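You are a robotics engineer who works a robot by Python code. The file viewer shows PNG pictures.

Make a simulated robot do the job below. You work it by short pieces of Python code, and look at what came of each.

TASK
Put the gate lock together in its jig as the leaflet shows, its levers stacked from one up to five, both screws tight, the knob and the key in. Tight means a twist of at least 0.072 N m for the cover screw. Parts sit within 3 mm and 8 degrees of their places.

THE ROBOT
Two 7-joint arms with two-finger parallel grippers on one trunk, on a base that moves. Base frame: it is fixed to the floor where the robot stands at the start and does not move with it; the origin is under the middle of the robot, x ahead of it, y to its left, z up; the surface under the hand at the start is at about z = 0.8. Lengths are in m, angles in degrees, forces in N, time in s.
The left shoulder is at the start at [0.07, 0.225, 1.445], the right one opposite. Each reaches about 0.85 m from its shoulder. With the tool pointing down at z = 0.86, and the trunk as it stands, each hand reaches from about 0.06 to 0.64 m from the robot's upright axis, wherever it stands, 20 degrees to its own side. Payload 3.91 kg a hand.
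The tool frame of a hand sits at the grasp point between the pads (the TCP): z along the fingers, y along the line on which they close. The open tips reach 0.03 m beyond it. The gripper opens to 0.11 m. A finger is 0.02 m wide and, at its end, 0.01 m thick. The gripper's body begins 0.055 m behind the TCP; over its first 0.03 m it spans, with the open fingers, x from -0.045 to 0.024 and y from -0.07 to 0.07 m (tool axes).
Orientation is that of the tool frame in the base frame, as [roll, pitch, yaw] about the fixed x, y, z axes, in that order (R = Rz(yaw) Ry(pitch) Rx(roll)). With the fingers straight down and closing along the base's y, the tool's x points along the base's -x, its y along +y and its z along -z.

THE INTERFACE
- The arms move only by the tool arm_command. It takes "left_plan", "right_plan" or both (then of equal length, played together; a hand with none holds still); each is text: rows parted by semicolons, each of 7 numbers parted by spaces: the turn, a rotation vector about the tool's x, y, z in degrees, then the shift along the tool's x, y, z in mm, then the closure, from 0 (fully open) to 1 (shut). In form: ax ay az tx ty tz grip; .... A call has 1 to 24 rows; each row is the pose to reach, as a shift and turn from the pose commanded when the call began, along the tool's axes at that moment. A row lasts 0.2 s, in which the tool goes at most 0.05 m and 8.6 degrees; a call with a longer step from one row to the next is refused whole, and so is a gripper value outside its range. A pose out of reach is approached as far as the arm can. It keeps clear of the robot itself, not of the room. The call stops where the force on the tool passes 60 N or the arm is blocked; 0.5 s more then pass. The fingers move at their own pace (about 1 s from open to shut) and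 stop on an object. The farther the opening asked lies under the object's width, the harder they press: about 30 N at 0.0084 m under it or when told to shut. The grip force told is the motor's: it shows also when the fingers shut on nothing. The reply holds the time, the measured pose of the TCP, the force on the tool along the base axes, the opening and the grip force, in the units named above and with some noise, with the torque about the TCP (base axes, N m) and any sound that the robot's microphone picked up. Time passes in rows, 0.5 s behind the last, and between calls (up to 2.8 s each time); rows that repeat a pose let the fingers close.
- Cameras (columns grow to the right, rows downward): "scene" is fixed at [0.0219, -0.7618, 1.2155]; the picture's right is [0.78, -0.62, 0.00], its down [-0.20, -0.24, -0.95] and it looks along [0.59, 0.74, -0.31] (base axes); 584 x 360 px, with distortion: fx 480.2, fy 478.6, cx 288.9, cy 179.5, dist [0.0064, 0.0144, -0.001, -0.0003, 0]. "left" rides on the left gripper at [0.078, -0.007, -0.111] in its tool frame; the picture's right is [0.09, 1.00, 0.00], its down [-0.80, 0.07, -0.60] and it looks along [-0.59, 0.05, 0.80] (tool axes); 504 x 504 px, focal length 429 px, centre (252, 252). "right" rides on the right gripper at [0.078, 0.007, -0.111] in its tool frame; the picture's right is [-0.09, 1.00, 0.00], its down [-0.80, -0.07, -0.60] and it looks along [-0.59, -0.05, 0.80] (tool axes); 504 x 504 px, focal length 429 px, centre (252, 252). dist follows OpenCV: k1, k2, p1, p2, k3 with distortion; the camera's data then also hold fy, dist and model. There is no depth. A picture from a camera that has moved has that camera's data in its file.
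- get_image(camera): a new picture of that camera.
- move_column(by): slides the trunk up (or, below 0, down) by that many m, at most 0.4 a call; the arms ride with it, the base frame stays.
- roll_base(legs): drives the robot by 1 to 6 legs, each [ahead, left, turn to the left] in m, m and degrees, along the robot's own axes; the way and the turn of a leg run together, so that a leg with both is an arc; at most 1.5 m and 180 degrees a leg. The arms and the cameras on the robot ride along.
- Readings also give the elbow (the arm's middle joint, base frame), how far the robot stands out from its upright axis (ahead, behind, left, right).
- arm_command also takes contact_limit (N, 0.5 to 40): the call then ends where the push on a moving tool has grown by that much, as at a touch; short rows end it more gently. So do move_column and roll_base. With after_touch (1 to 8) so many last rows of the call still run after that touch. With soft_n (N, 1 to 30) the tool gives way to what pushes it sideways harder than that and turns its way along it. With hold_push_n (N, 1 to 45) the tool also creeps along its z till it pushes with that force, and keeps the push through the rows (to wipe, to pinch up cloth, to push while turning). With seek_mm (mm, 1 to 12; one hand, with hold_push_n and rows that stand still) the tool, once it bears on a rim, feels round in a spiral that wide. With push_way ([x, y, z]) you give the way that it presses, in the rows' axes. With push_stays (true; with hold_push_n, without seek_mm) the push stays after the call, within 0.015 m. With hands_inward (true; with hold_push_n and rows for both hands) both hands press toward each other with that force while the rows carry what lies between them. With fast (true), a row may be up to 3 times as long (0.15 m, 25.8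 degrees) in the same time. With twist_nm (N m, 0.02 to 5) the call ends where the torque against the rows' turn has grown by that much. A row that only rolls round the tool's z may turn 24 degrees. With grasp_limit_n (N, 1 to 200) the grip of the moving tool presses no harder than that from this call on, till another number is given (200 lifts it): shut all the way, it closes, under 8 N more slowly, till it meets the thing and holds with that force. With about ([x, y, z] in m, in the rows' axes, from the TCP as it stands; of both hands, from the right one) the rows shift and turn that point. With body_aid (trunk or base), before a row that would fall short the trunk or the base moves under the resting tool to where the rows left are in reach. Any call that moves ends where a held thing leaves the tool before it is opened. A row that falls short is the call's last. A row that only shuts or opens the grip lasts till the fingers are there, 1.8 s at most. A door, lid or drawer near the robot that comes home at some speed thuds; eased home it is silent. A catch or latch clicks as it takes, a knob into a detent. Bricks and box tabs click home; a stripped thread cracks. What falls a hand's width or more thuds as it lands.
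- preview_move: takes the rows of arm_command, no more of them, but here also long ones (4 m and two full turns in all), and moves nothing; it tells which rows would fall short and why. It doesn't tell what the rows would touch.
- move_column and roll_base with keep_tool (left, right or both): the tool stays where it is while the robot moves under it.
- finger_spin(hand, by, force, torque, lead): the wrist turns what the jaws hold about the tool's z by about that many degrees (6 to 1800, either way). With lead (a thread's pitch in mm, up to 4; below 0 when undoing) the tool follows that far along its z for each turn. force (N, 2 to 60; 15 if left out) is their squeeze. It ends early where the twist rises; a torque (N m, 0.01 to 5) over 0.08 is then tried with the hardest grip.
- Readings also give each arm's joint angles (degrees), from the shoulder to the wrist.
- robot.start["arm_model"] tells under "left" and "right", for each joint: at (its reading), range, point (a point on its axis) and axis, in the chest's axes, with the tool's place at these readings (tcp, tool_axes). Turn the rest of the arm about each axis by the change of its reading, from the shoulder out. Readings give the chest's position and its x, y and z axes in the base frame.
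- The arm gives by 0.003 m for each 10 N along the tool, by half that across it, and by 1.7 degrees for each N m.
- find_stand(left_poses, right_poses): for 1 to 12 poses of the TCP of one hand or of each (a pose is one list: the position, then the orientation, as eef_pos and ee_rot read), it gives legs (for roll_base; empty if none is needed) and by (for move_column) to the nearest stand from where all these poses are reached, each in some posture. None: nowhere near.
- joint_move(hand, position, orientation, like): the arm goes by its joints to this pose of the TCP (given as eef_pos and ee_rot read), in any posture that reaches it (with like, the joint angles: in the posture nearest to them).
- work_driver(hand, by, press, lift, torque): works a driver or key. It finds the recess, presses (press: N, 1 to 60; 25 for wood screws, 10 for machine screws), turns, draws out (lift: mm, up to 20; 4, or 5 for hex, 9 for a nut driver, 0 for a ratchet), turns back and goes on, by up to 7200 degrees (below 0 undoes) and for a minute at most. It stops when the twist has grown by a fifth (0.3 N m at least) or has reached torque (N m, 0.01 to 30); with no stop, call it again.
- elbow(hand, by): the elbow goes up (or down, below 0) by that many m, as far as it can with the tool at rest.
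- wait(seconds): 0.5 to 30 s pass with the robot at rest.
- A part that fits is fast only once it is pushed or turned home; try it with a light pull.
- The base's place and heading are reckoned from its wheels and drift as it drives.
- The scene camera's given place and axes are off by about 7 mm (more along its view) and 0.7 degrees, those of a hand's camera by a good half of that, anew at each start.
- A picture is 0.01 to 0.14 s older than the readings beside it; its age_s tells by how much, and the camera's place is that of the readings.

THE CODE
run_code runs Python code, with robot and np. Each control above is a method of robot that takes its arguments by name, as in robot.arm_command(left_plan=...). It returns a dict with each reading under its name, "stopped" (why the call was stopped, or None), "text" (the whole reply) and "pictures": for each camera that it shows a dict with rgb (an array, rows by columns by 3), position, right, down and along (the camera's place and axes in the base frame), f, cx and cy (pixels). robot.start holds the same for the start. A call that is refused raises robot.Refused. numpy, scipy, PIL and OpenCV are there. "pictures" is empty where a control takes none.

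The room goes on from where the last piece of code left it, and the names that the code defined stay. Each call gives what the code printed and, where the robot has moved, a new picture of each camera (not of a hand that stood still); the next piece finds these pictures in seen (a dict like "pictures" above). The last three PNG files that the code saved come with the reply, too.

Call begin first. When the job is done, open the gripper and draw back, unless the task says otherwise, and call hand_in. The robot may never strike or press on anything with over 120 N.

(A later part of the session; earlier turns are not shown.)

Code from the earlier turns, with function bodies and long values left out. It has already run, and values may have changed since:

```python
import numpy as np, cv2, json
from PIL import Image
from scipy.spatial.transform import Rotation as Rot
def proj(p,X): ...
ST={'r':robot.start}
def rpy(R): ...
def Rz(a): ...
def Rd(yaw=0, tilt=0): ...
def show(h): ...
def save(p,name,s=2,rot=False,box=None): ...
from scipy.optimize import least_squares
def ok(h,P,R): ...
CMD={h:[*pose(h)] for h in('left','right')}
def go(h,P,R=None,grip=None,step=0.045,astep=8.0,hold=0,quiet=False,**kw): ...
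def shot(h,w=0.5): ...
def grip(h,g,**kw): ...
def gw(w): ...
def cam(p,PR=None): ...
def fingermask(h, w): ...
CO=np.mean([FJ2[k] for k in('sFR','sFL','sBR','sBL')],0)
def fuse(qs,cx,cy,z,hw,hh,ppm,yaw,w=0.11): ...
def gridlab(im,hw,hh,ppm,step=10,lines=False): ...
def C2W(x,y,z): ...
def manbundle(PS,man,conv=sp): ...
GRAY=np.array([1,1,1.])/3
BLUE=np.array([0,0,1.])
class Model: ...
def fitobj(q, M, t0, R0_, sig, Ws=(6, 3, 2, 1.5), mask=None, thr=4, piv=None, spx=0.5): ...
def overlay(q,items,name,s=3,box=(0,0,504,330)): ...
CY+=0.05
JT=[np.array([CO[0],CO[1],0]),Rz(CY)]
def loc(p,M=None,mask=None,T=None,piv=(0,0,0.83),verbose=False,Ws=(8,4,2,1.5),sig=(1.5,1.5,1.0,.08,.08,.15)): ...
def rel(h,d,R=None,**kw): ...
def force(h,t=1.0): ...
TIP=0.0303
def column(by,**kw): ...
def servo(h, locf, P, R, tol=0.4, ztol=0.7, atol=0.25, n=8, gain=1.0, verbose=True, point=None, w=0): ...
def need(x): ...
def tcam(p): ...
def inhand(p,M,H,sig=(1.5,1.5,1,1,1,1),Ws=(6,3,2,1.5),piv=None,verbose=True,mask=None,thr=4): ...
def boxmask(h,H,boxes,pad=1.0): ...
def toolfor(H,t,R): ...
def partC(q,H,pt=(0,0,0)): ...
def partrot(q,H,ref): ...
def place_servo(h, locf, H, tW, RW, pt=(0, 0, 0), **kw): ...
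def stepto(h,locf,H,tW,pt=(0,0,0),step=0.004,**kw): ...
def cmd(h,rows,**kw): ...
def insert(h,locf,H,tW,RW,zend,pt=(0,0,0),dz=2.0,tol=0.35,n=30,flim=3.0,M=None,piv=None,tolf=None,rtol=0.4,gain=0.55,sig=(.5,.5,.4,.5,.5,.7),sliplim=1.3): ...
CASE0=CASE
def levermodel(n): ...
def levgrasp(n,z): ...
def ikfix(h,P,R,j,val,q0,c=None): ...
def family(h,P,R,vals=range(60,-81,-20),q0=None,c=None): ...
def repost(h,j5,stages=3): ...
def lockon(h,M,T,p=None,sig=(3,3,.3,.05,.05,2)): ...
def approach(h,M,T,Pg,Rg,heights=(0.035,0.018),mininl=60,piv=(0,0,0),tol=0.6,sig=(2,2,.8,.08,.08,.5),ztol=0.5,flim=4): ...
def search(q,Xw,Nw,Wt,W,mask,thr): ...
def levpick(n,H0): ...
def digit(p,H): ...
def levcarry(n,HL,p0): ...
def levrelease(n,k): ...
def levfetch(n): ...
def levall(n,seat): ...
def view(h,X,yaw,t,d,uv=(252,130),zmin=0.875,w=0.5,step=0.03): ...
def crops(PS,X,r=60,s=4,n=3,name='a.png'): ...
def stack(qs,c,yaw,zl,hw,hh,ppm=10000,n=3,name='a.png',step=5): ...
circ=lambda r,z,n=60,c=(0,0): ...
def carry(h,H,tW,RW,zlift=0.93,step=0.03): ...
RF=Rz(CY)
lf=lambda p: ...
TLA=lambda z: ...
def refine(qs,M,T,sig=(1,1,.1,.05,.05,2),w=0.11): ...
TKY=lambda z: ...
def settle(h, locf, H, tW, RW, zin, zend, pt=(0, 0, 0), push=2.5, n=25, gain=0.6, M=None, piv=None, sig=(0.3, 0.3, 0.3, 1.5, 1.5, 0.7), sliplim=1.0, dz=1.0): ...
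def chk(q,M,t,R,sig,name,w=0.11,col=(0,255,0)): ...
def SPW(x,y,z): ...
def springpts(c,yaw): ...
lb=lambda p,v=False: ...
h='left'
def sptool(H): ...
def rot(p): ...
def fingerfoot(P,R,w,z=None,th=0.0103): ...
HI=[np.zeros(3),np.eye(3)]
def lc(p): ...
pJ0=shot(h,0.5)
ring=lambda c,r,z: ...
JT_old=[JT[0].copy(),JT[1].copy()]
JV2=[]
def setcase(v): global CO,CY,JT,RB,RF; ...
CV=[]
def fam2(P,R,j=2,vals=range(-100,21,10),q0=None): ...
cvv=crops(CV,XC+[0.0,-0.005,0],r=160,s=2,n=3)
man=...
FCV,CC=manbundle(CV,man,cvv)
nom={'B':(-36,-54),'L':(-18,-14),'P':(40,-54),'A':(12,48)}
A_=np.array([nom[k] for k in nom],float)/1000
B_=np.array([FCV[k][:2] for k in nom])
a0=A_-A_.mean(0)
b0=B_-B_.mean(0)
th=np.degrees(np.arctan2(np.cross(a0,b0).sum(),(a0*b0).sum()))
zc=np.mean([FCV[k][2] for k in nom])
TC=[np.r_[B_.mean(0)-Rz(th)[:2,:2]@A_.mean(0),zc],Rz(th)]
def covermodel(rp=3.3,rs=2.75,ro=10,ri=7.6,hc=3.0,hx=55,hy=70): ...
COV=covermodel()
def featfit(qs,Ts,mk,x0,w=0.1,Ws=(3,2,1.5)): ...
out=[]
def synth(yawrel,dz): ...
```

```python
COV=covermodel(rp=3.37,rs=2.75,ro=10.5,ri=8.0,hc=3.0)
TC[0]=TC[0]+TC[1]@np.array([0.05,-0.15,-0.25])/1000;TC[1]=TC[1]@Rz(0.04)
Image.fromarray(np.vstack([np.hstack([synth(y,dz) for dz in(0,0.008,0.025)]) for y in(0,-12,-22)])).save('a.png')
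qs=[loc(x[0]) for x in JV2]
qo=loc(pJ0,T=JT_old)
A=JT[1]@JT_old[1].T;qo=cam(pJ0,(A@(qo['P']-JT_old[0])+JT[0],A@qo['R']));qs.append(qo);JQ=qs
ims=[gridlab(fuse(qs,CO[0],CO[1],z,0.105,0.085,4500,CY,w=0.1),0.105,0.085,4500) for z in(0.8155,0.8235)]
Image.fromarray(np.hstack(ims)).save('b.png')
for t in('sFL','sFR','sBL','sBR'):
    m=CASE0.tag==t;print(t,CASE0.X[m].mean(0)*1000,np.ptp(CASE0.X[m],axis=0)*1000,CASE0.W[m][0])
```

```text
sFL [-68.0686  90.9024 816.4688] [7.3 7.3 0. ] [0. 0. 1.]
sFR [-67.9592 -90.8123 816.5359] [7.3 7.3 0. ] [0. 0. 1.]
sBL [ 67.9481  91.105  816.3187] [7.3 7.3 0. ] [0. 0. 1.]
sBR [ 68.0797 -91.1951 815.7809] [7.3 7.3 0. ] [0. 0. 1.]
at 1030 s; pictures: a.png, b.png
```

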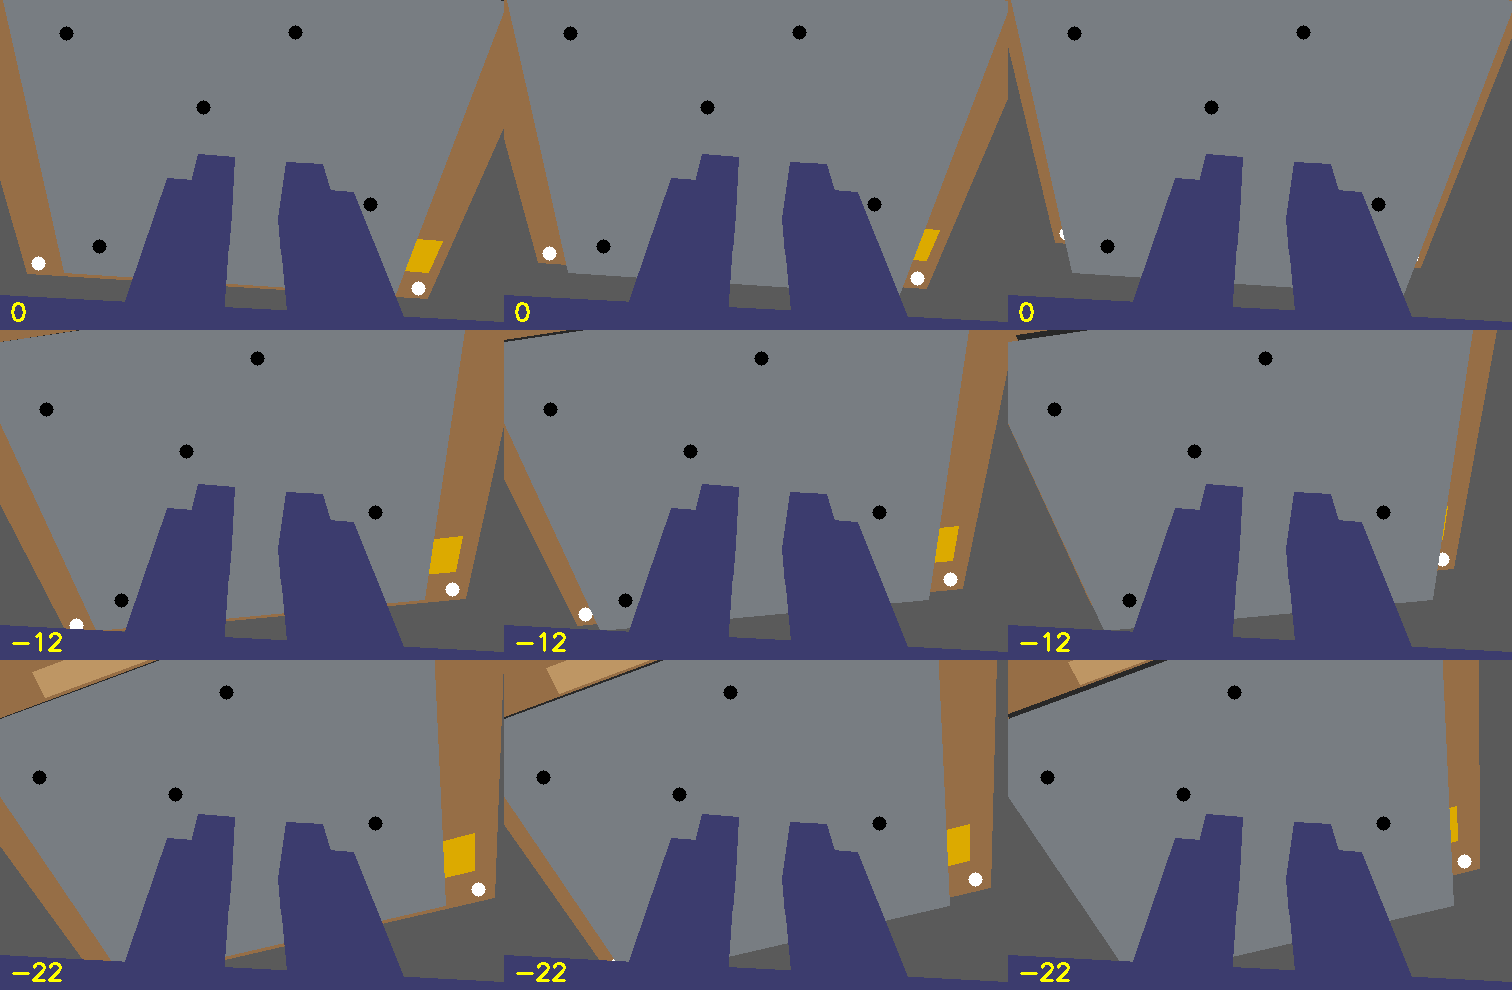

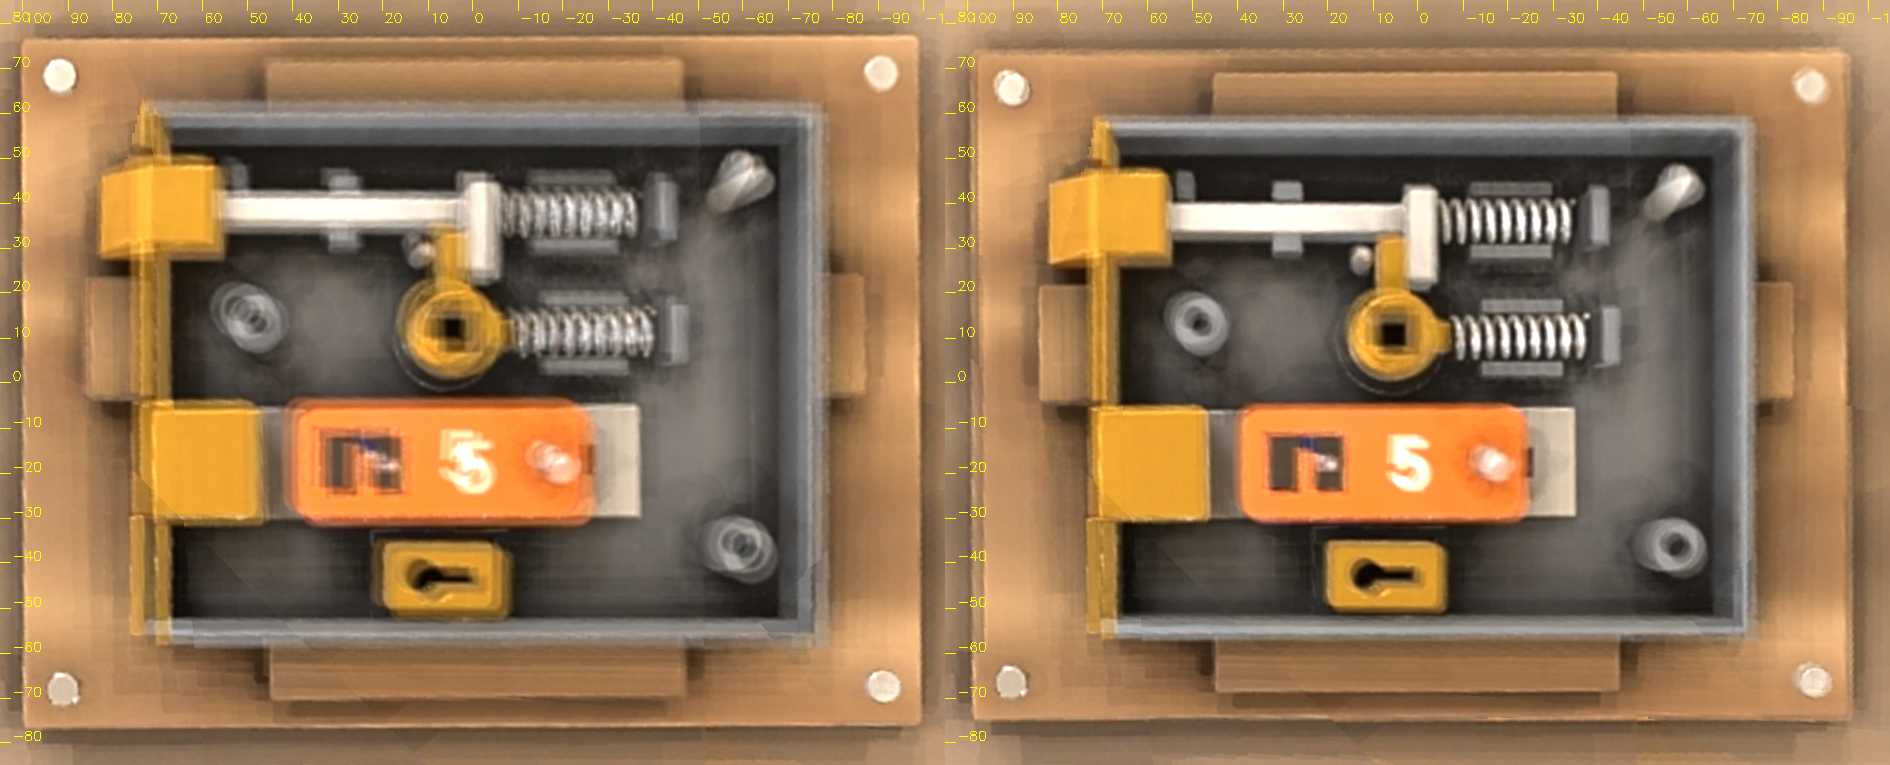

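```python
Ts=[JT]*len(JQ);SCW={}
for sx in(-1,1):
    for sy in(-1,1):
        x,n,e=featfit(JQ,Ts,lambda x,y,r:Model().circ((x,y,816.3),r,1,BLUE,n=28).done(),(68*sx,91*sy,3.65));SCW[sx,sy]=x;print(sx,sy,x,n,e)
RED=np.array([1.,0,0])
def jigout(a,b,c,d,z=815.5): return Model().seg((a,-97,z),(a,97,z),(1,0,0),RED,'o',step=3).seg((b,-97,z),(b,97,z),(-1,0,0),RED,'o',step=3).seg((-74,c,z),(74,c,z),(0,1,0),RED,'o',step=3).seg((-74,d,z),(74,d,z),(0,-1,0),RED,'o',step=3)
xo,n,e=featfit(JQ,Ts,lambda a,b,c,d:jigout(a,b,c,d).done(),(-76.5,76.5,-99.5,99.5));print(xo,n,e)
print(featfit(JQ,Ts,lambda a,b,c,d,z:jigout(a,b,c,d,z).done(),(*xo,815.5)))
JIG=jigout(*xo)
for k,x in SCW.items(): JIG.circ((x[0],x[1],816.3),x[2],1,BLUE,'s',n=36)
JIG.done()
for qq in JQ:
    t,R_,s_=fitobj(qq,JIG,*JT,(1.5,1.5,1,.08,.08,.15),mask=fingermask(h,0.1),piv=(0,0,0.83));print(s_['n'],s_['inl'],s_['rms'],np.round(s_['v'],2))
```

```text
-1 -1 [-67.27 -90.97   3.5 ] 61 0.22
-1 1 [-67.99  91.06   3.48] 28 0.26
1 -1 [ 68.66 -90.43   3.6 ] 78 0.26
1 1 [68.02 91.65  3.49] 56 0.08
[-76.48  76.87 -99.27 100.12] 565 0.39
(array([-76.7 ,  77.25, -99.75, 100.35, 814.52]), 564, 0.37)
193 187 0.28 [-0.04 -0.14 -0.12 -0.03 -0.02  0.09]
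220 220 0.25 [ 0.03 -0.08 -0.01  0.01 -0.01  0.09]
217 208 0.29 [ 0.    0.11 -0.02 -0.02 -0.01  0.11]
220 206 0.23 [-0.06  0.08  0.04 -0.01  0.    0.09]
at 1030 s; pictures: none, as the robot has not moved
```

```python
def jigmodel(dx,dy,th,hx,hy):
    M=jigout(-hx,hx,-hy,hy)
    for sx in(-1,1):
        for sy in(-1,1): M.circ((68*sx,91*sy,816.3),3.52,1,BLUE,'s',n=36)
    M.done();M.X=M.X@Rz(th).T+[dx/1000,dy/1000,0];M.N=M.N@Rz(th).T;return M
xj,n,e=featfit(JQ,Ts,jigmodel,(0.3,0.3,0.2,76.7,99.7));print(xj,n,e)
JIG=jigmodel(*xj)
for qq in JQ:
    t,R_,s_=fitobj(qq,JIG,*JT,(1.5,1.5,1,.08,.08,.15),mask=fingermask(h,0.1),piv=(0,0,0.83));print(s_['n'],s_['inl'],s_['rms'],np.round(s_['v'],2))
cyaw=rpy(TC[1])[2];Rg=Rd(cyaw-3)
COVW=lambda x,y,z: TC[0]+TC[1]@np.array([x,y,z])/1000
Pg=COVW(10,6,0)+[0,0,TIP+0.0004]
rel(h,(0,0,15),step=0.02)
need(ok(h,Pg+[0,0,0.04],Rg));r=go(h,Pg+[0,0,0.04],Rg,grip=gw(0.03),step=0.015,hold=2);print(ST['all']['left_joint angles'])
COVT=COV.sub(lambda t:True)
lcv=lambda p,v=False: loc(p,COV,T=TC,piv=(0,0,0),sig=(2,2,.8,.08,.08,.3),verbose=v)
q=lcv(shot(h,0.5),True)
overlay(q,[(TC[0]+COV.X@TC[1].T,(0,255,0)),(fingerfoot(Pg,Rg,0.03),(255,0,0))],'a.png',s=3)
```

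```text
[ 0.22  0.35  0.24 76.67 99.65] 851 0.24
195 194 0.22 [ 0.01 -0.09 -0.08 -0.01 -0.01  0.  ]
222 220 0.16 [-0.03 -0.03  0.08  0.01  0.   -0.02]
216 213 0.17 [ 0.03  0.07 -0.09 -0.   -0.01  0.02]
220 203 0.19 [-0.05  0.18  0.04 -0.01  0.   -0.06]
left pos [0.5144, -0.2387, 0.8945] rot [-179.7, 0.0, 167.1] F [-0.3, -0.7, -0.7] T [0.0, 0.0, -0.01] w 0.0481 gf 0.0 t 1033.5
[-11.7, 7.3, -18.9, 96.9, -25.6, -82.6, 57.0]
loc 312 309 0.12 [ 0.48 -0.45 -0.02 -0.01 -0.01 -0.05] [0.05 0.03 0.09 0.06 0.07 0.05]
at 1034 s; pictures: scene, left, a.png
```

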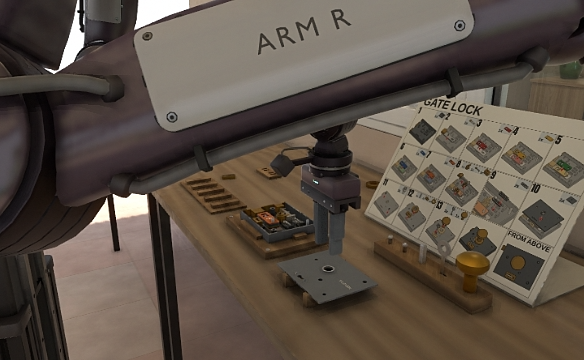

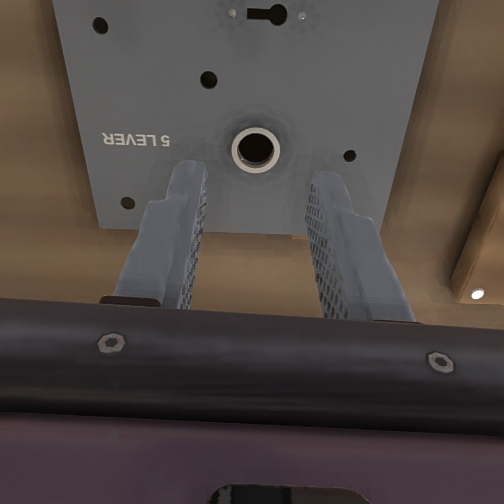

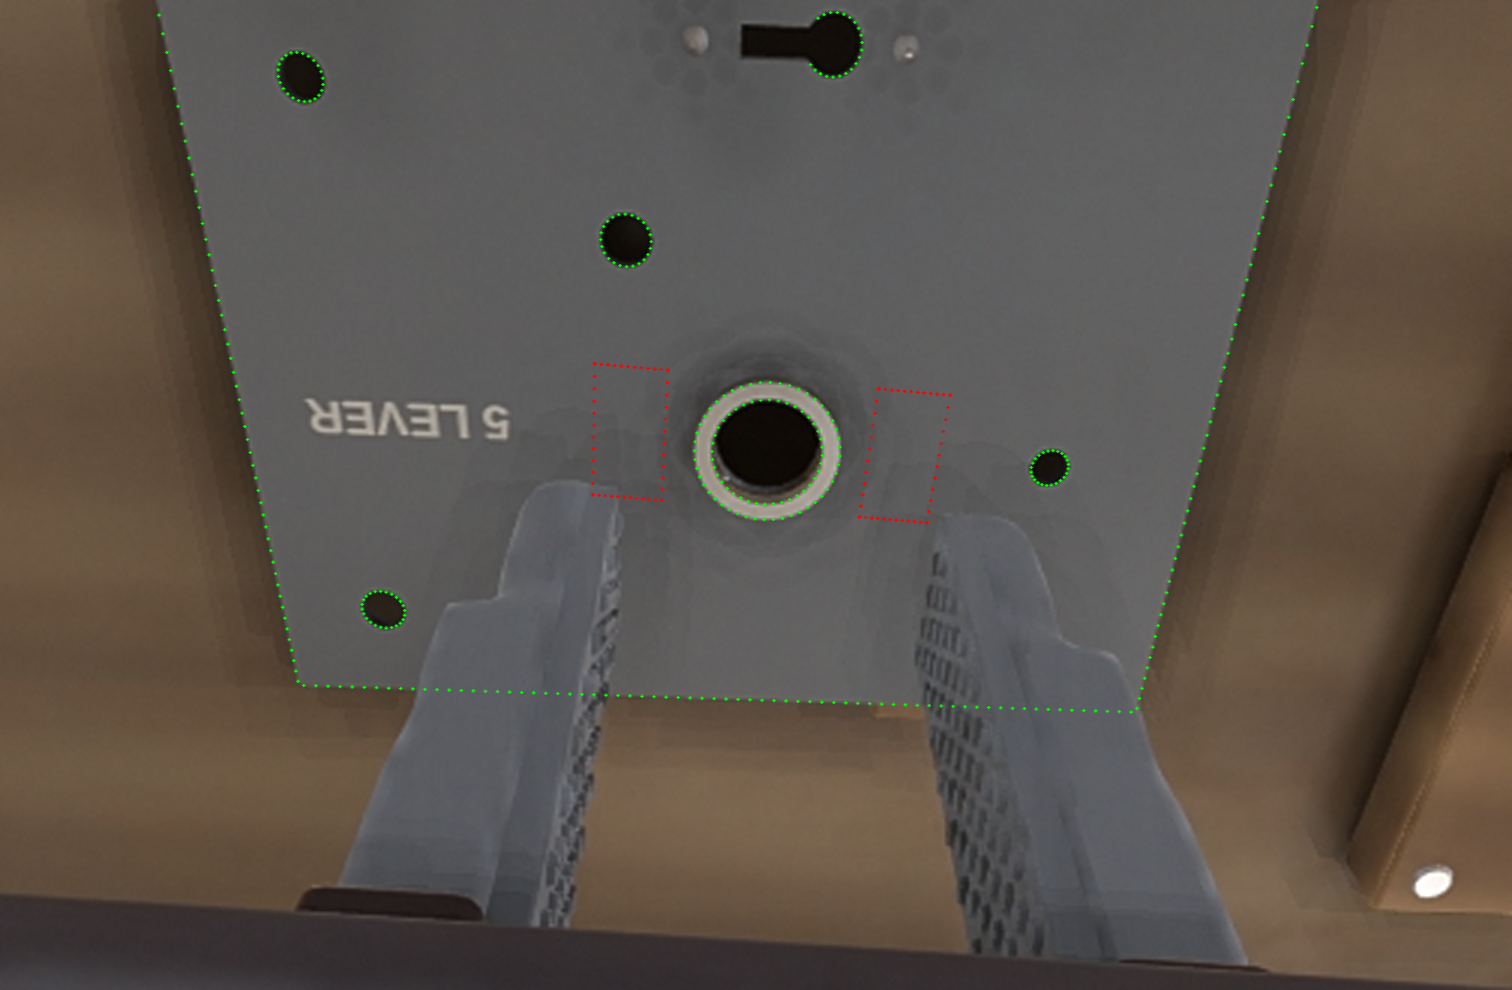

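```python
r=grip(h,gw(0.028));show(h)
Pg=COVW(10,6,0)-Rg@np.array([0.0015,0,0])+[0,0,TIP]
r=stepto(h,lcv,HI,Pg+[0,0,0.012],step=0.008,contact_limit=3)
q,okk=servo(h,lcv,Pg+[0,0,0.005],Rg,tol=0.6,ztol=1.5,atol=0.25,gain=0.7,n=6)
q,why=insert(h,lcv,HI,Pg,Rg,Pg[2]-0.0012,dz=1.2,tol=0.7,flim=2.0,rtol=0.3)
print(why,q['R'].T@(COVW(10,6,0)-q['P'])*1000,rpy(Rg.T@q['R']));show(h)
save(q,'a.png',s=3,box=(0,0,504,330))
```

```text
left pos [0.5151, -0.2401, 0.8955] rot [-179.8, -0.1, 167.1] F [0.1, 0.3, 0.2] T [-0.02, 0.02, 0.01] w 0.0278 gf 0.0 t 1034.7
  servo [-1.45  1.61 -8.  ] [ 0.17 -0.1  -0.1 ] 305 0.16
  servo [-0.09  0.04 -1.31] [ 0.16 -0.1  -0.1 ] 310 0.13
  z 0.8609 e [-0.1   0.03] rv [ 0.16 -0.1  -0.1 ] F [-0.4 -0.2 -0.1] slip [0. 0. 0.]
  z 0.8603 e [-0.42  0.95] rv [ 0.18 -0.15 -0.1 ] F [0.2 0.2 0.5] slip [0. 0. 0.]
  z 0.8605 e [ 0.04 -0.22] rv [ 0.18 -0.17 -0.11] F [ 0.2 -0.1 -0.1] slip [0. 0. 0.]
  z 0.8591 e [ 0.33 -0.05] rv [ 0.19 -0.14 -0.1 ] F [ 0.1  0.1 -0. ] slip [0. 0. 0.]
  z 0.8566 e [0.85 0.23] rv [ 0.19 -0.12 -0.11] F [ 0.1  0.2 -0.1] slip [0. 0. 0.]
  z 0.8566 e [0.9  0.25] rv [ 0.19 -0.12 -0.1 ] F [-0.4  0.2  0.2] slip [0. 0. 0.]
  z 0.8568 e [0.13 0.86] rv [ 0.2  -0.12 -0.1 ] F [-0.1 -0.2 -0. ] slip [0. 0. 0.]
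  z 0.8569 e [-0.21  0.14] rv [ 0.17 -0.16 -0.1 ] F [-0.1 -0.3  0.6] slip [0. 0. 0.]
  z 0.8557 e [-0.73 -1.24] rv [ 0.16 -0.13 -0.1 ] F [-0.  -0.1  0.2] slip [0. 0. 0.]
  z 0.8554 e [-0.1  -0.42] rv [ 0.16 -0.14 -0.11] F [ 0.2 -0.4  0.1] slip [0. 0. 0.]
  z 0.8547 e [ 0.16 -0.21] rv [ 0.14 -0.13 -0.11] F [-0.3 -0.1  0.8] slip [0. 0. 0.]
  >> stopped in row 3 (left hand): the force on the tool changed by as much as was asked; the commanded pose now lies on the row's line, as far along as the tool got
  touch at z 0.8548 [ 0.31 -0.01] [ 0.1  0.2 -1.2]
touch [ 1.1311  0.1018 30.5185] [ 0.1701  0.1014 -0.1051]
left pos [0.5172, -0.2418, 0.8543] rot [-179.8, 0.0, 167.1] F [0.1, 0.2, -1.2] T [0.02, -0.01, -0.01] w 0.0281 gf 0.0 t 1049.7
at 1050 s; pictures: scene, left, a.png
```

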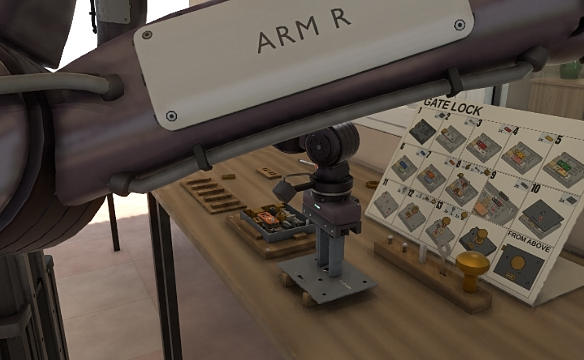

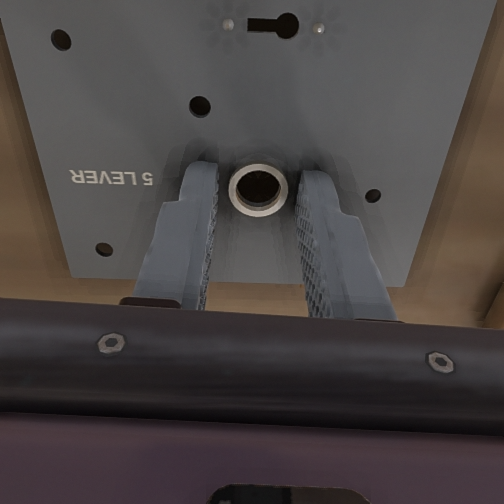

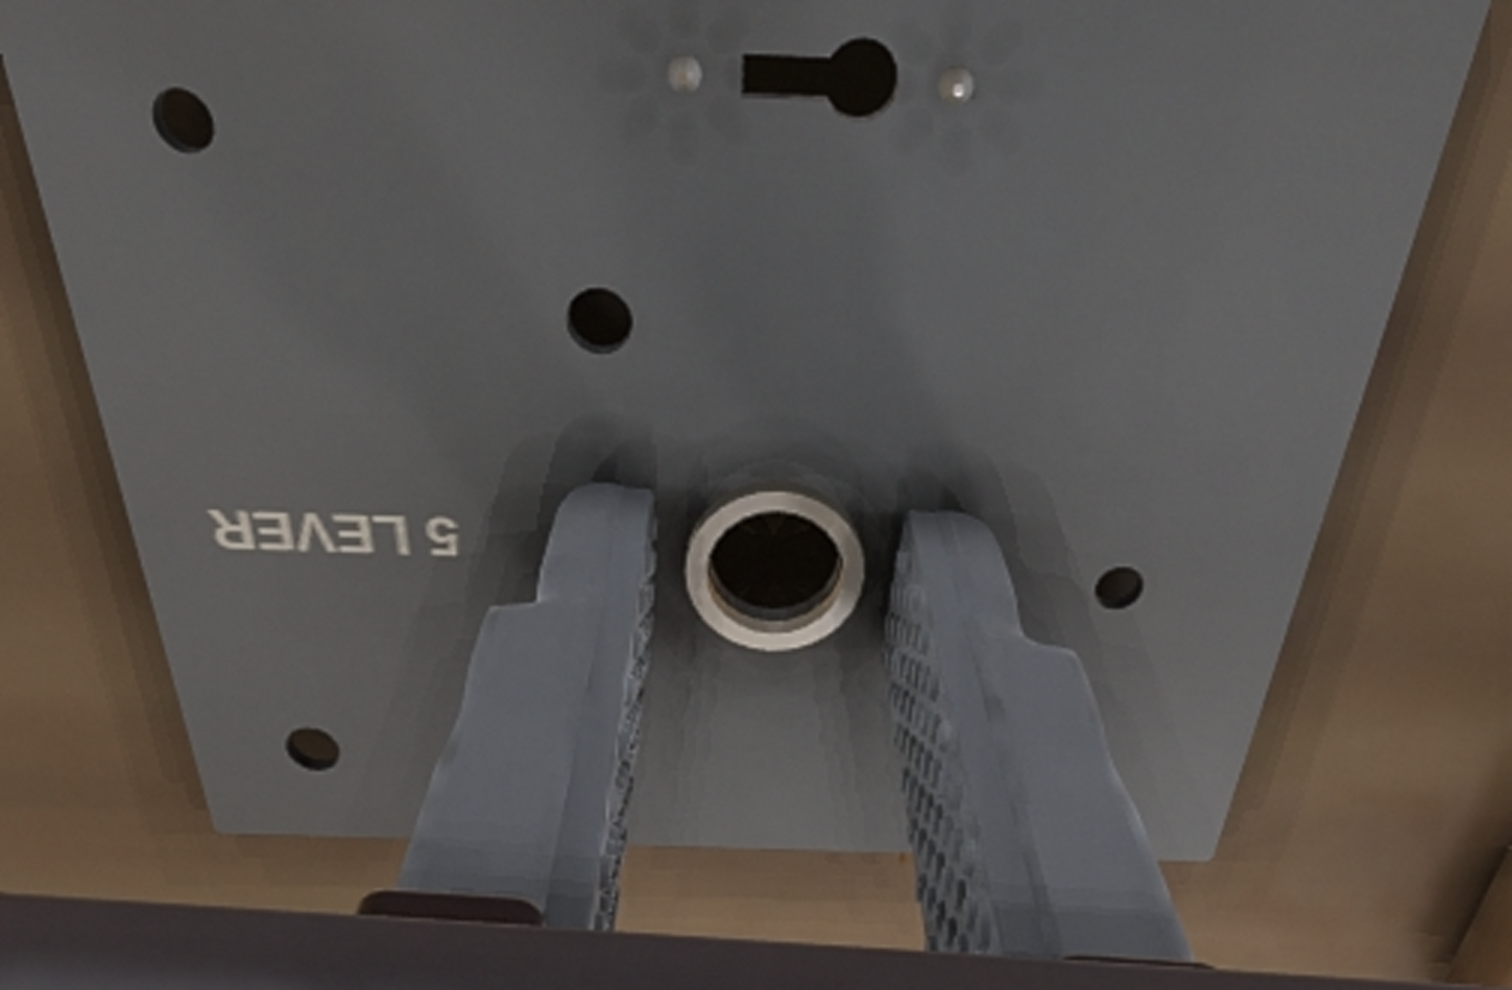

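```python
for i in range(3):
    r=rel(h,(0,0,-0.4),step=0.0004,hold=4);F_=np.array(ST['all'][h+'_mean force']);print(F_)
    if F_[2]>0.8: break
r=grip(h,1.0,grasp_limit_n=200);show(h)
pg=shot(h,0.5);q=lcv(pg,True)
HC=[q['R'].T@(TC[0]-q['P']),q['R'].T@TC[1]]
HC=inhand(pg,COV,HC,sig=(1,1,1,1,1,1),piv=(.01,.006,0));print((HC[0]+HC[1]@[.01,.006,0])*1000)
r=rel(h,(0,0,4),step=0.001,hold=4);show(h);print(ST['all'][h+'_mean force'])
p=shot(h,0.5);H1=inhand(p,COV,HC,sig=(1,1,1,2,2,1),piv=(.01,.006,0));print((H1[0]+H1[1]@[.01,.006,0])*1000,force(h,1))
```

```text
[0.01 0.18 0.25]
[0.15 0.4  1.87]
left pos [0.5169, -0.2416, 0.8544] rot [179.9, -0.1, 167.2] F [-0.8, 0.4, 3.6] T [0.1, 0.01, 0.02] w 0.0203 gf 30.4 t 1052.7
loc 309 287 0.13 [ 0.25 -0.84 -0.32 -0.01  0.01  0.04] [0.04 0.03 0.06 0.06 0.06 0.04]
inhand 339 313 0.14 t [10.61 -6.61 30.54] rot [  -0.07   -0.12 -177.1 ] dv [ 0.    0.01 -0.01 -0.03  0.02  0.  ] sd [0.04 0.04 0.06 0.07 0.08 0.04]
[ 0.9253 -0.1093 30.5228]
left pos [0.5184, -0.2407, 0.8562] rot [-180.0, -0.1, 167.2] F [-0.1, 0.8, -2.7] T [0.01, -0.02, -0.01] w 0.0203 gf 30.5 t 1055.1
[-0.04, -0.14, -3.08]
inhand 336 311 0.15 t [10.6  -6.46 30.67] rot [   0.02   -0.79 -177.07] dv [ 0.01  0.15 -0.    0.08 -0.67  0.03] sd [0.04 0.04 0.06 0.07 0.08 0.04]
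[ 0.9211  0.0395 30.5279] [ 0.5  0.  -2.7]
at 1057 s; pictures: scene, left
```

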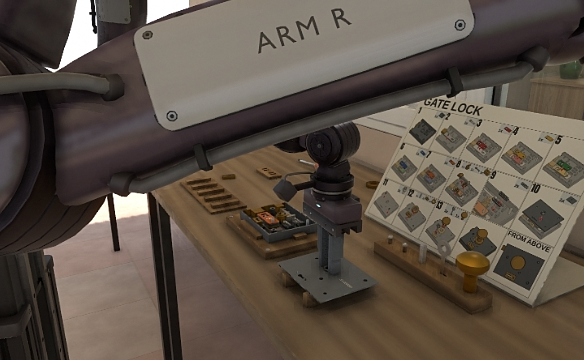

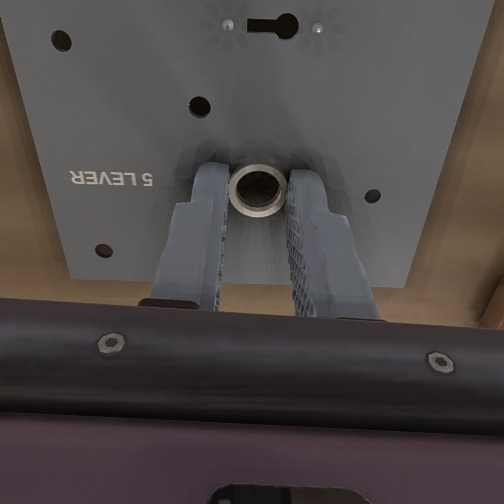

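```python
def covhand(p,H,v=True):
    Hn=inhand(p,COV,H,sig=(1,1,1,2,2,1),piv=(.01,.006,0),verbose=v)
    if v: print('   collar',np.round((Hn[0]+Hn[1]@[.01,.006,0])*1000,2))
    return Hn
r=rel(h,(0,0,10),step=0.002,hold=3)
H1=covhand(shot(h,0.5),H1);print(force(h,4.0));H1=covhand(shot(h,0),H1);show(h)
```

```text
inhand 336 309 0.18 t [10.61 -6.47 30.68] rot [   0.01   -0.84 -177.06] dv [-0.01 -0.   -0.   -0.01 -0.05  0.01] sd [0.04 0.04 0.06 0.07 0.08 0.04]
   collar [ 0.93  0.04 30.53]
[-0.1  0.2 -3. ]
inhand 336 308 0.17 t [10.6  -6.48 30.68] rot [   0.02   -0.81 -177.04] dv [ 0.   -0.01 -0.    0.01  0.02  0.02] sd [0.04 0.04 0.06 0.07 0.08 0.04]
   collar [ 0.93  0.03 30.54]
left pos [0.5183, -0.2405, 0.8674] rot [-180.0, -0.1, 167.2] F [-0.1, 0.2, -3.0] T [0.02, -0.03, -0.03] w 0.0203 gf 29.8 t 1063.1
at 1063 s; pictures: scene, left
```

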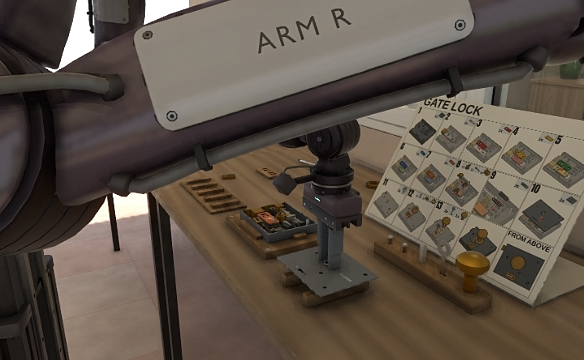

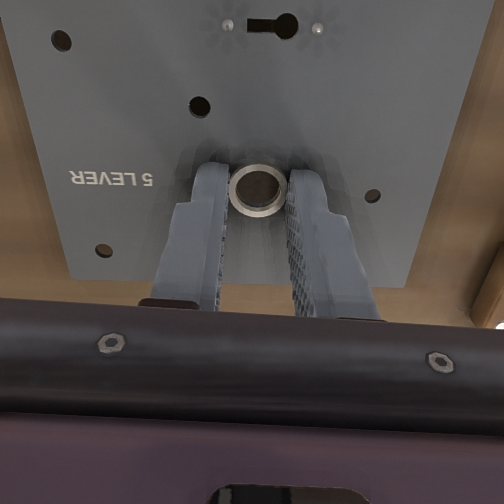

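```python
HC=H1;ZC=0.8375
tC=C2W(0,0,ZC)
P,R=toolfor(HC,tC+[0,0,0.020],RF);print(P,rpy(R))
r=rel(h,(0,0,(P[2]+0.004-CMD[h][0][2])*1000),step=0.004,hold=1)
need(ok(h,P+[0,0,0.004],R));r=go(h,P+[0,0,0.004],R,step=0.008,hold=2);need(not r['stopped'])
r=go(h,P,R,step=0.002,hold=2);print(ST['all']['left_joint angles'])
p=shot(h,0.5);HC=covhand(p,HC)
def covmask(): return boxmask(h,HC,[(-55,55,-70,70,-2.5,0)],pad=0.7)
lj=lambda p,v=False: loc(p,JIG,mask=covmask(),verbose=v,Ws=(6,3,2,1.5))
q=lj(p,True);print(partC(q,HC),partrot(q,HC,RF))
overlay(q,[(JT[0]+JIG.X@JT[1].T,(0,255,0))],'a.png',s=3)
```

```text
[ 0.5858 -0.0191  0.888 ] [-179.9335   -0.811   166.8631]
left pos [0.5865, -0.0172, 0.8904] rot [179.8, -0.5, 167.1] F [-0.7, -0.1, -2.6] T [0.02, -0.04, -0.02] w 0.0203 gf 30.2 t 1071.8
left pos [0.5877, -0.0164, 0.8883] rot [179.9, -0.4, 167.1] F [0.5, 0.4, -3.3] T [0.03, -0.04, 0.03] w 0.0203 gf 29.8 t 1072.9
[-15.9, 2.3, 26.7, 96.0, -52.2, -78.8, 37.8]
inhand 334 298 0.24 t [10.58 -6.49 30.71] rot [   0.03   -0.88 -176.97] dv [ 0.01  0.01 -0.01  0.   -0.07  0.07] sd [0.05 0.04 0.06 0.08 0.09 0.05]
   collar [ 0.92  0.03 30.55]
loc 86 85 0.13 [ 1.51 -0.81  0.02 -0.   -0.02  0.01] [0.26 0.12 0.12 0.08 0.08 0.09]
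[0.0942 3.3074 0.8581] [ 0.0897 -0.4058  0.3721]
at 1073 s; pictures: scene, left, a.png
```

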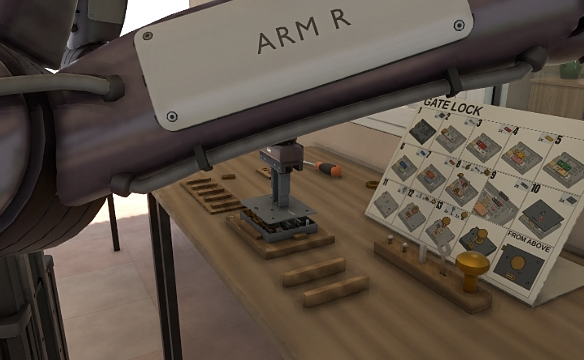

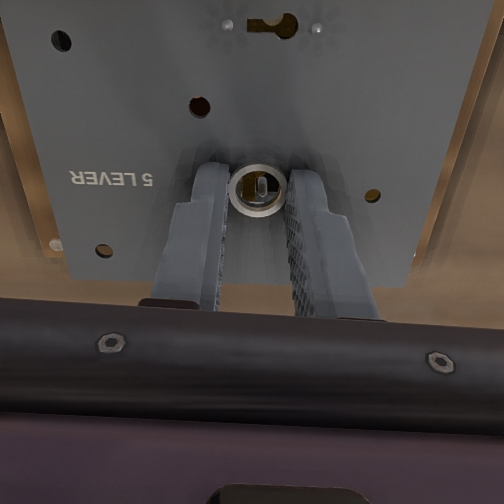

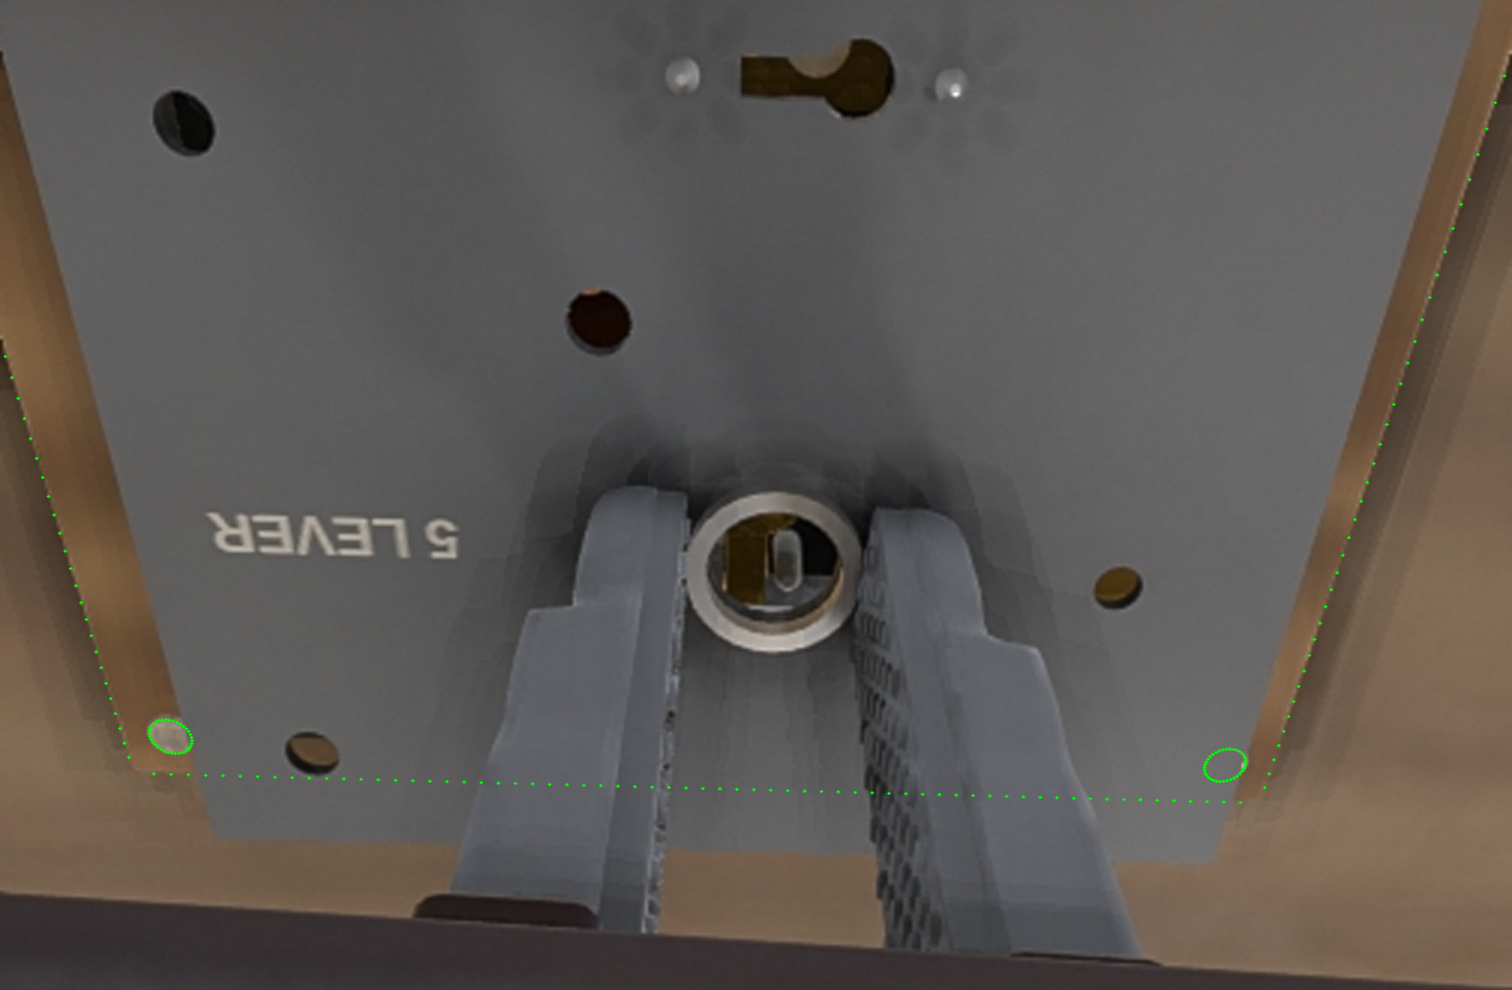

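```python
ptC=(11,-34,0)   # midway between the two pins
tM=C2W(11,-34,ZC)
q,okk=place_servo(h,lj,HC,tM+[0,0,0.0125],RF,pt=ptC,tol=0.5,ztol=1.5,atol=0.2,gain=0.7,n=8)
p=shot(h,0);HC=covhand(p,HC);q=lj(p,True)
def pinerr(q): return [np.round(partC(q,HC,(*c,0))-[*c,0],4 if 0 else 4)*[1,1,1] for c in((-18,-14),(40,-54))]
print(pinerr(q),partrot(q,HC,RF))
pins=np.concatenate([np.array([C2W(c[0]+r_*np.cos(a),c[1]+r_*np.sin(a),z) for a in np.linspace(0,6.28,24)]) for c in((-18,-14),(40,-54)) for r_,z in((2,0.8405),)])
overlay(q,[(JT[0]+JIG.X@JT[1].T,(0,255,0)),(pins,(255,255,0))],'a.png',s=3)
```

```text
servo [-0.9  -3.27 -8.13] [-0.09  0.41 -0.38] 84 0.12
  servo [ 0.4  -0.01 -2.12] [-0.04 -0.3   0.11] 96 0.14
  servo [-0.42  0.19 -0.4 ] [-0.13 -0.26  0.08] 107 0.16
  servo [ 0.88  0.03 -1.1 ] [0.2  0.09 0.1 ] 94 0.23
  servo [ 1.19  0.16 -0.04] [0.18 0.12 0.11] 98 0.17
  servo [0.07 0.31 0.03] [-0.15 -0.2  -0.31] 96 0.17
  servo [ 0.28 -0.32 -0.24] [0.09 0.08 0.06] 100 0.26
inhand 338 306 0.2 t [10.58 -6.48 30.72] rot [  -0.01   -0.89 -176.95] dv [ 0.    0.01 -0.02 -0.04 -0.01  0.02] sd [0.04 0.04 0.06 0.07 0.08 0.04]
   collar [ 0.92  0.04 30.57]
loc 115 95 0.27 [ 0.12 -0.49 -0.72 -0.   -0.02  0.01] [0.17 0.13 0.11 0.07 0.07 0.07]
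[array([-0.2418,  0.3006,  0.8502]), array([-0.2762,  0.2512,  0.8503])] [-0.1359 -0.0808 -0.049 ]
at 1078 s; pictures: scene, left, a.png
```

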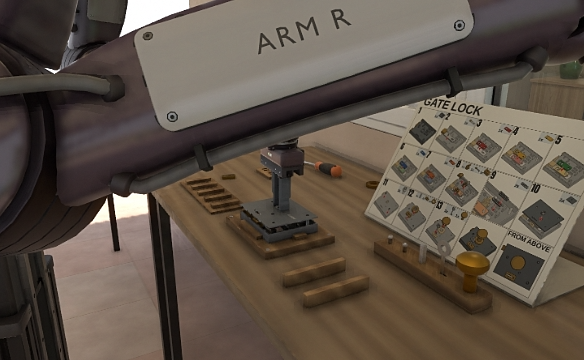

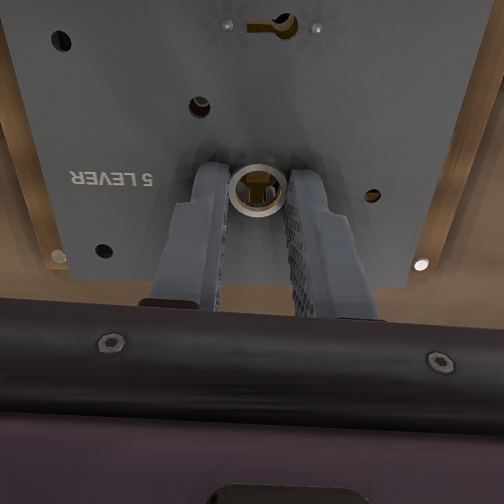

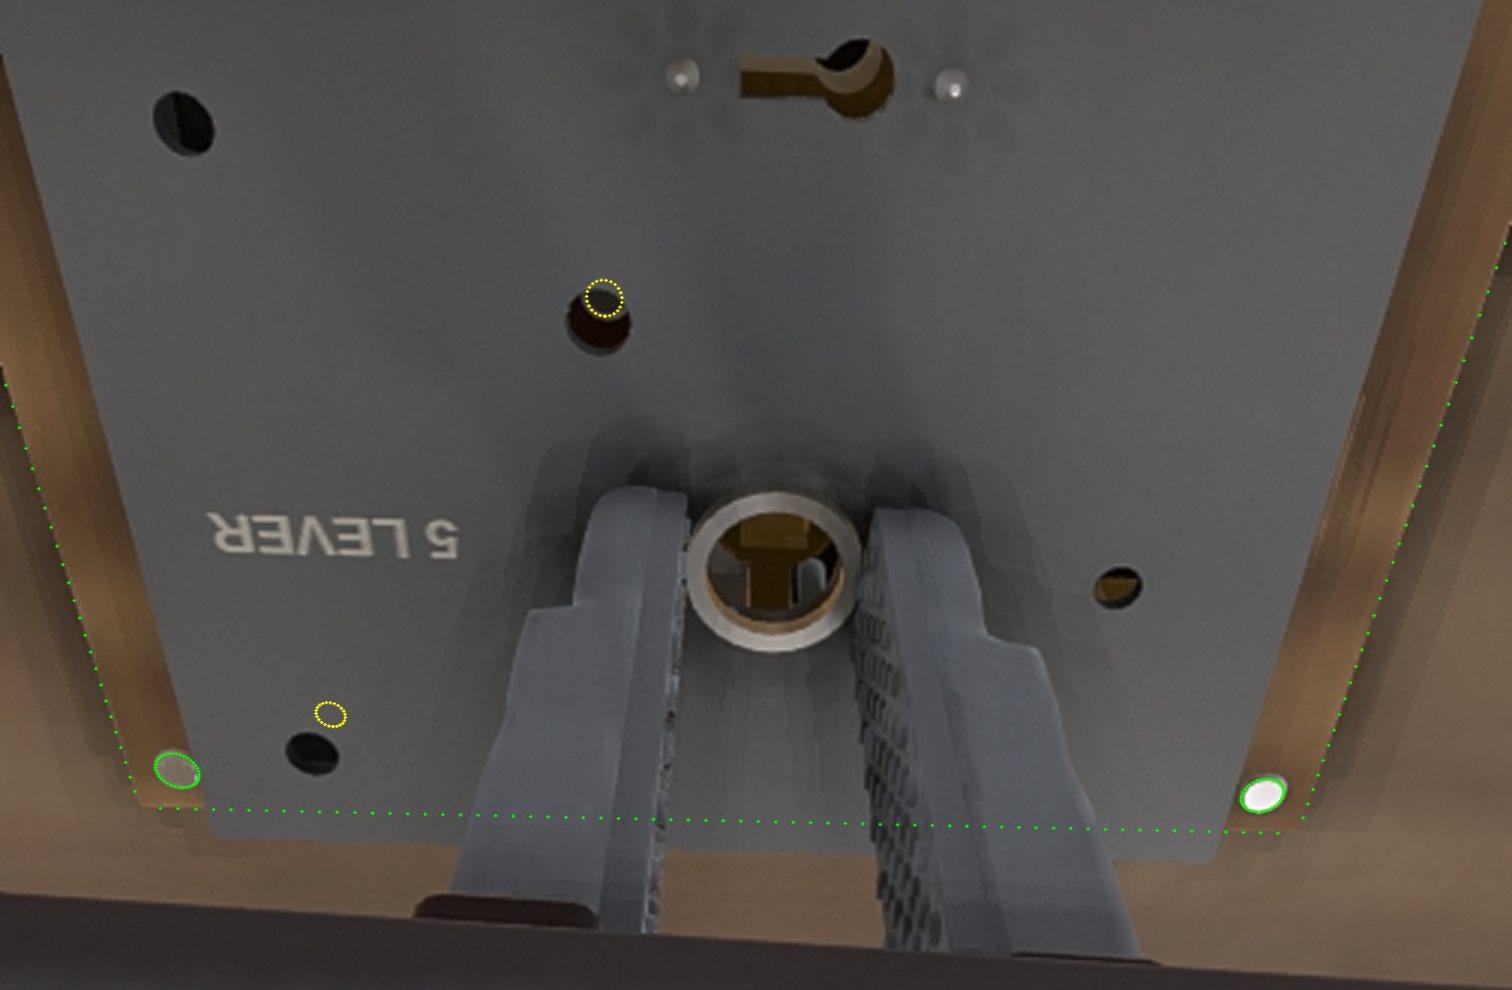

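```python
def lower_cover(zend,n=30,tol=0.6,dz=1.5):
    global HC
    for i in range(n):
        p=shot(h,0);Hn=covhand(p,HC,False);dr=Rot.from_matrix(Hn[1]@HC0[1].T).as_rotvec(degrees=True);HC=Hn
        q=lj(p);need(q['st']['inl']>50)
        X=q['P']+q['R']@(HC[0]+HC[1]@np.array(ptC)/1000);e=(tM-X)*1000;rv=-partrot(q,HC,RF)
        F_=np.array(ST['all'].get(h+'_mean force',ST['all'][h+'_wrist_force']))
        print('z %.4f'%X[2],np.round(Rz(-CY)@np.r_[e[:2],0],2)[:2],'rv',np.round(rv,2),'F',np.round(F_,1),'slip',np.round(dr,2))
        if np.abs(dr).max()>1.2: return q,'slip'
        if F_[2]>-1.0 and h+'_mean force' in ST['all']: return q,'force'
        if X[2]<zend: return q,'end'
        d=np.r_[e[:2]*0.55,0.];lat=np.hypot(*e[:2])
        if lat<tol and abs(rv[2])<0.45: d[2]=-dz
        rv=rv*0.5*(np.abs(rv)>0.33)
        if X[2]<0.8415: rv[:2]=0
        r=rel(h,d,Rot.from_rotvec(rv,degrees=True).as_matrix()@CMD[h][1],hold=4,step=0.0008,contact_limit=4)
        if r['stopped']: force(h,0.5);return lj(shot(h,0)),'touch'
    return q,'n'
HC0=[HC[0].copy(),HC[1].copy()]
q,why=lower_cover(0.8370);print(why,pinerr(q),partrot(q,HC,RF));show(h)
overlay(q,[(JT[0]+JIG.X@JT[1].T,(0,255,0)),(pins,(255,255,0))],'a.png',s=3)
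```

```text
z 0.8502 [ 0.32 -0.28] rv [0.14 0.09 0.04] F [ 0.   0.2 -3.3] slip [-0. -0. -0.]
z 0.8491 [-0.57 -0.91] rv [0.13 0.15 0.08] F [-0.1  0.3 -3.1] slip [-0.01 -0.03 -0.01]
z 0.8494 [-0.13 -0.12] rv [0.05 0.09 0.07] F [-0.2 -0.  -3.2] slip [-0.01 -0.03 -0.01]
z 0.8471 [-0.45  0.88] rv [0.08 0.05 0.07] F [ 0.2  0.3 -2.8] slip [ 0.01 -0.   -0.  ]
z 0.8471 [-0.48  0.91] rv [0.08 0.06 0.05] F [-0.1 -0.1 -3. ] slip [ 0.   -0.01 -0.01]
z 0.8474 [0.42 0.22] rv [0.06 0.08 0.03] F [ 0.  0. -3.] slip [-0.01 -0.02 -0.03]
z 0.8455 [ 0.31 -0.1 ] rv [0.04 0.11 0.03] F [ 0.2  0.1 -3.3] slip [-0.01 -0.04 -0.04]
z 0.8443 [ 1.07 -1.2 ] rv [0.1  0.08 0.05] F [ 0.2  0.1 -2.9] slip [-0.02 -0.01 -0.06]
z 0.8441 [ 0.61 -0.32] rv [0.11 0.07 0.05] F [-0.1 -0.1 -2.8] slip [-0.01 -0.02 -0.05]
z 0.8438 [-0.98  0.08] rv [0.07 0.16 0.  ] F [-0.1 -0.3 -2.9] slip [-0.02 -0.04 -0.07]
z 0.8438 [-0.89  0.07] rv [ 0.05  0.15 -0.  ] F [-0.1  0.3 -2.7] slip [-0.02 -0.03 -0.07]
z 0.8444 [-0.32 -0.07] rv [0.1  0.14 0.01] F [ 0.2 -0.1 -3. ] slip [-0.   -0.04 -0.08]
z 0.8428 [0.14 0.55] rv [ 0.06  0.18 -0.01] F [-0.1 -0.1 -3. ] slip [-0.   -0.06 -0.08]
z 0.8419 [0.14 0.2 ] rv [0.06 0.11 0.  ] F [-0.   0.2 -2.6] slip [-0.   -0.05 -0.08]
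z 0.8399 [ 0.4  -0.04] rv [0.12 0.06 0.02] F [-0.2 -0.2 -2.9] slip [ 0.01 -0.03 -0.09]
z 0.8380 [-0.24  0.34] rv [ 0.01  0.08 -0.04] F [-0.2  0.  -2.6] slip [ 0.01 -0.05 -0.11]
  >> stopped in row 3 (left hand): the force on the tool changed by as much as was asked; the commanded pose now lies on the row's line, as far along as the tool got
touch [array([0.1574, 0.2879, 0.8382]), array([0.1832, 0.3259, 0.8384])] [-0.1277 -0.1269  0.0373]
left pos [0.5869, -0.0202, 0.8672] rot [-179.9, -0.7, 166.7] F [0.2, 0.3, -2.6] T [-0.01, -0.04, 0.03] w 0.0203 gf 30.0 t 1099.4
at 1099 s; pictures: scene, left, a.png
```

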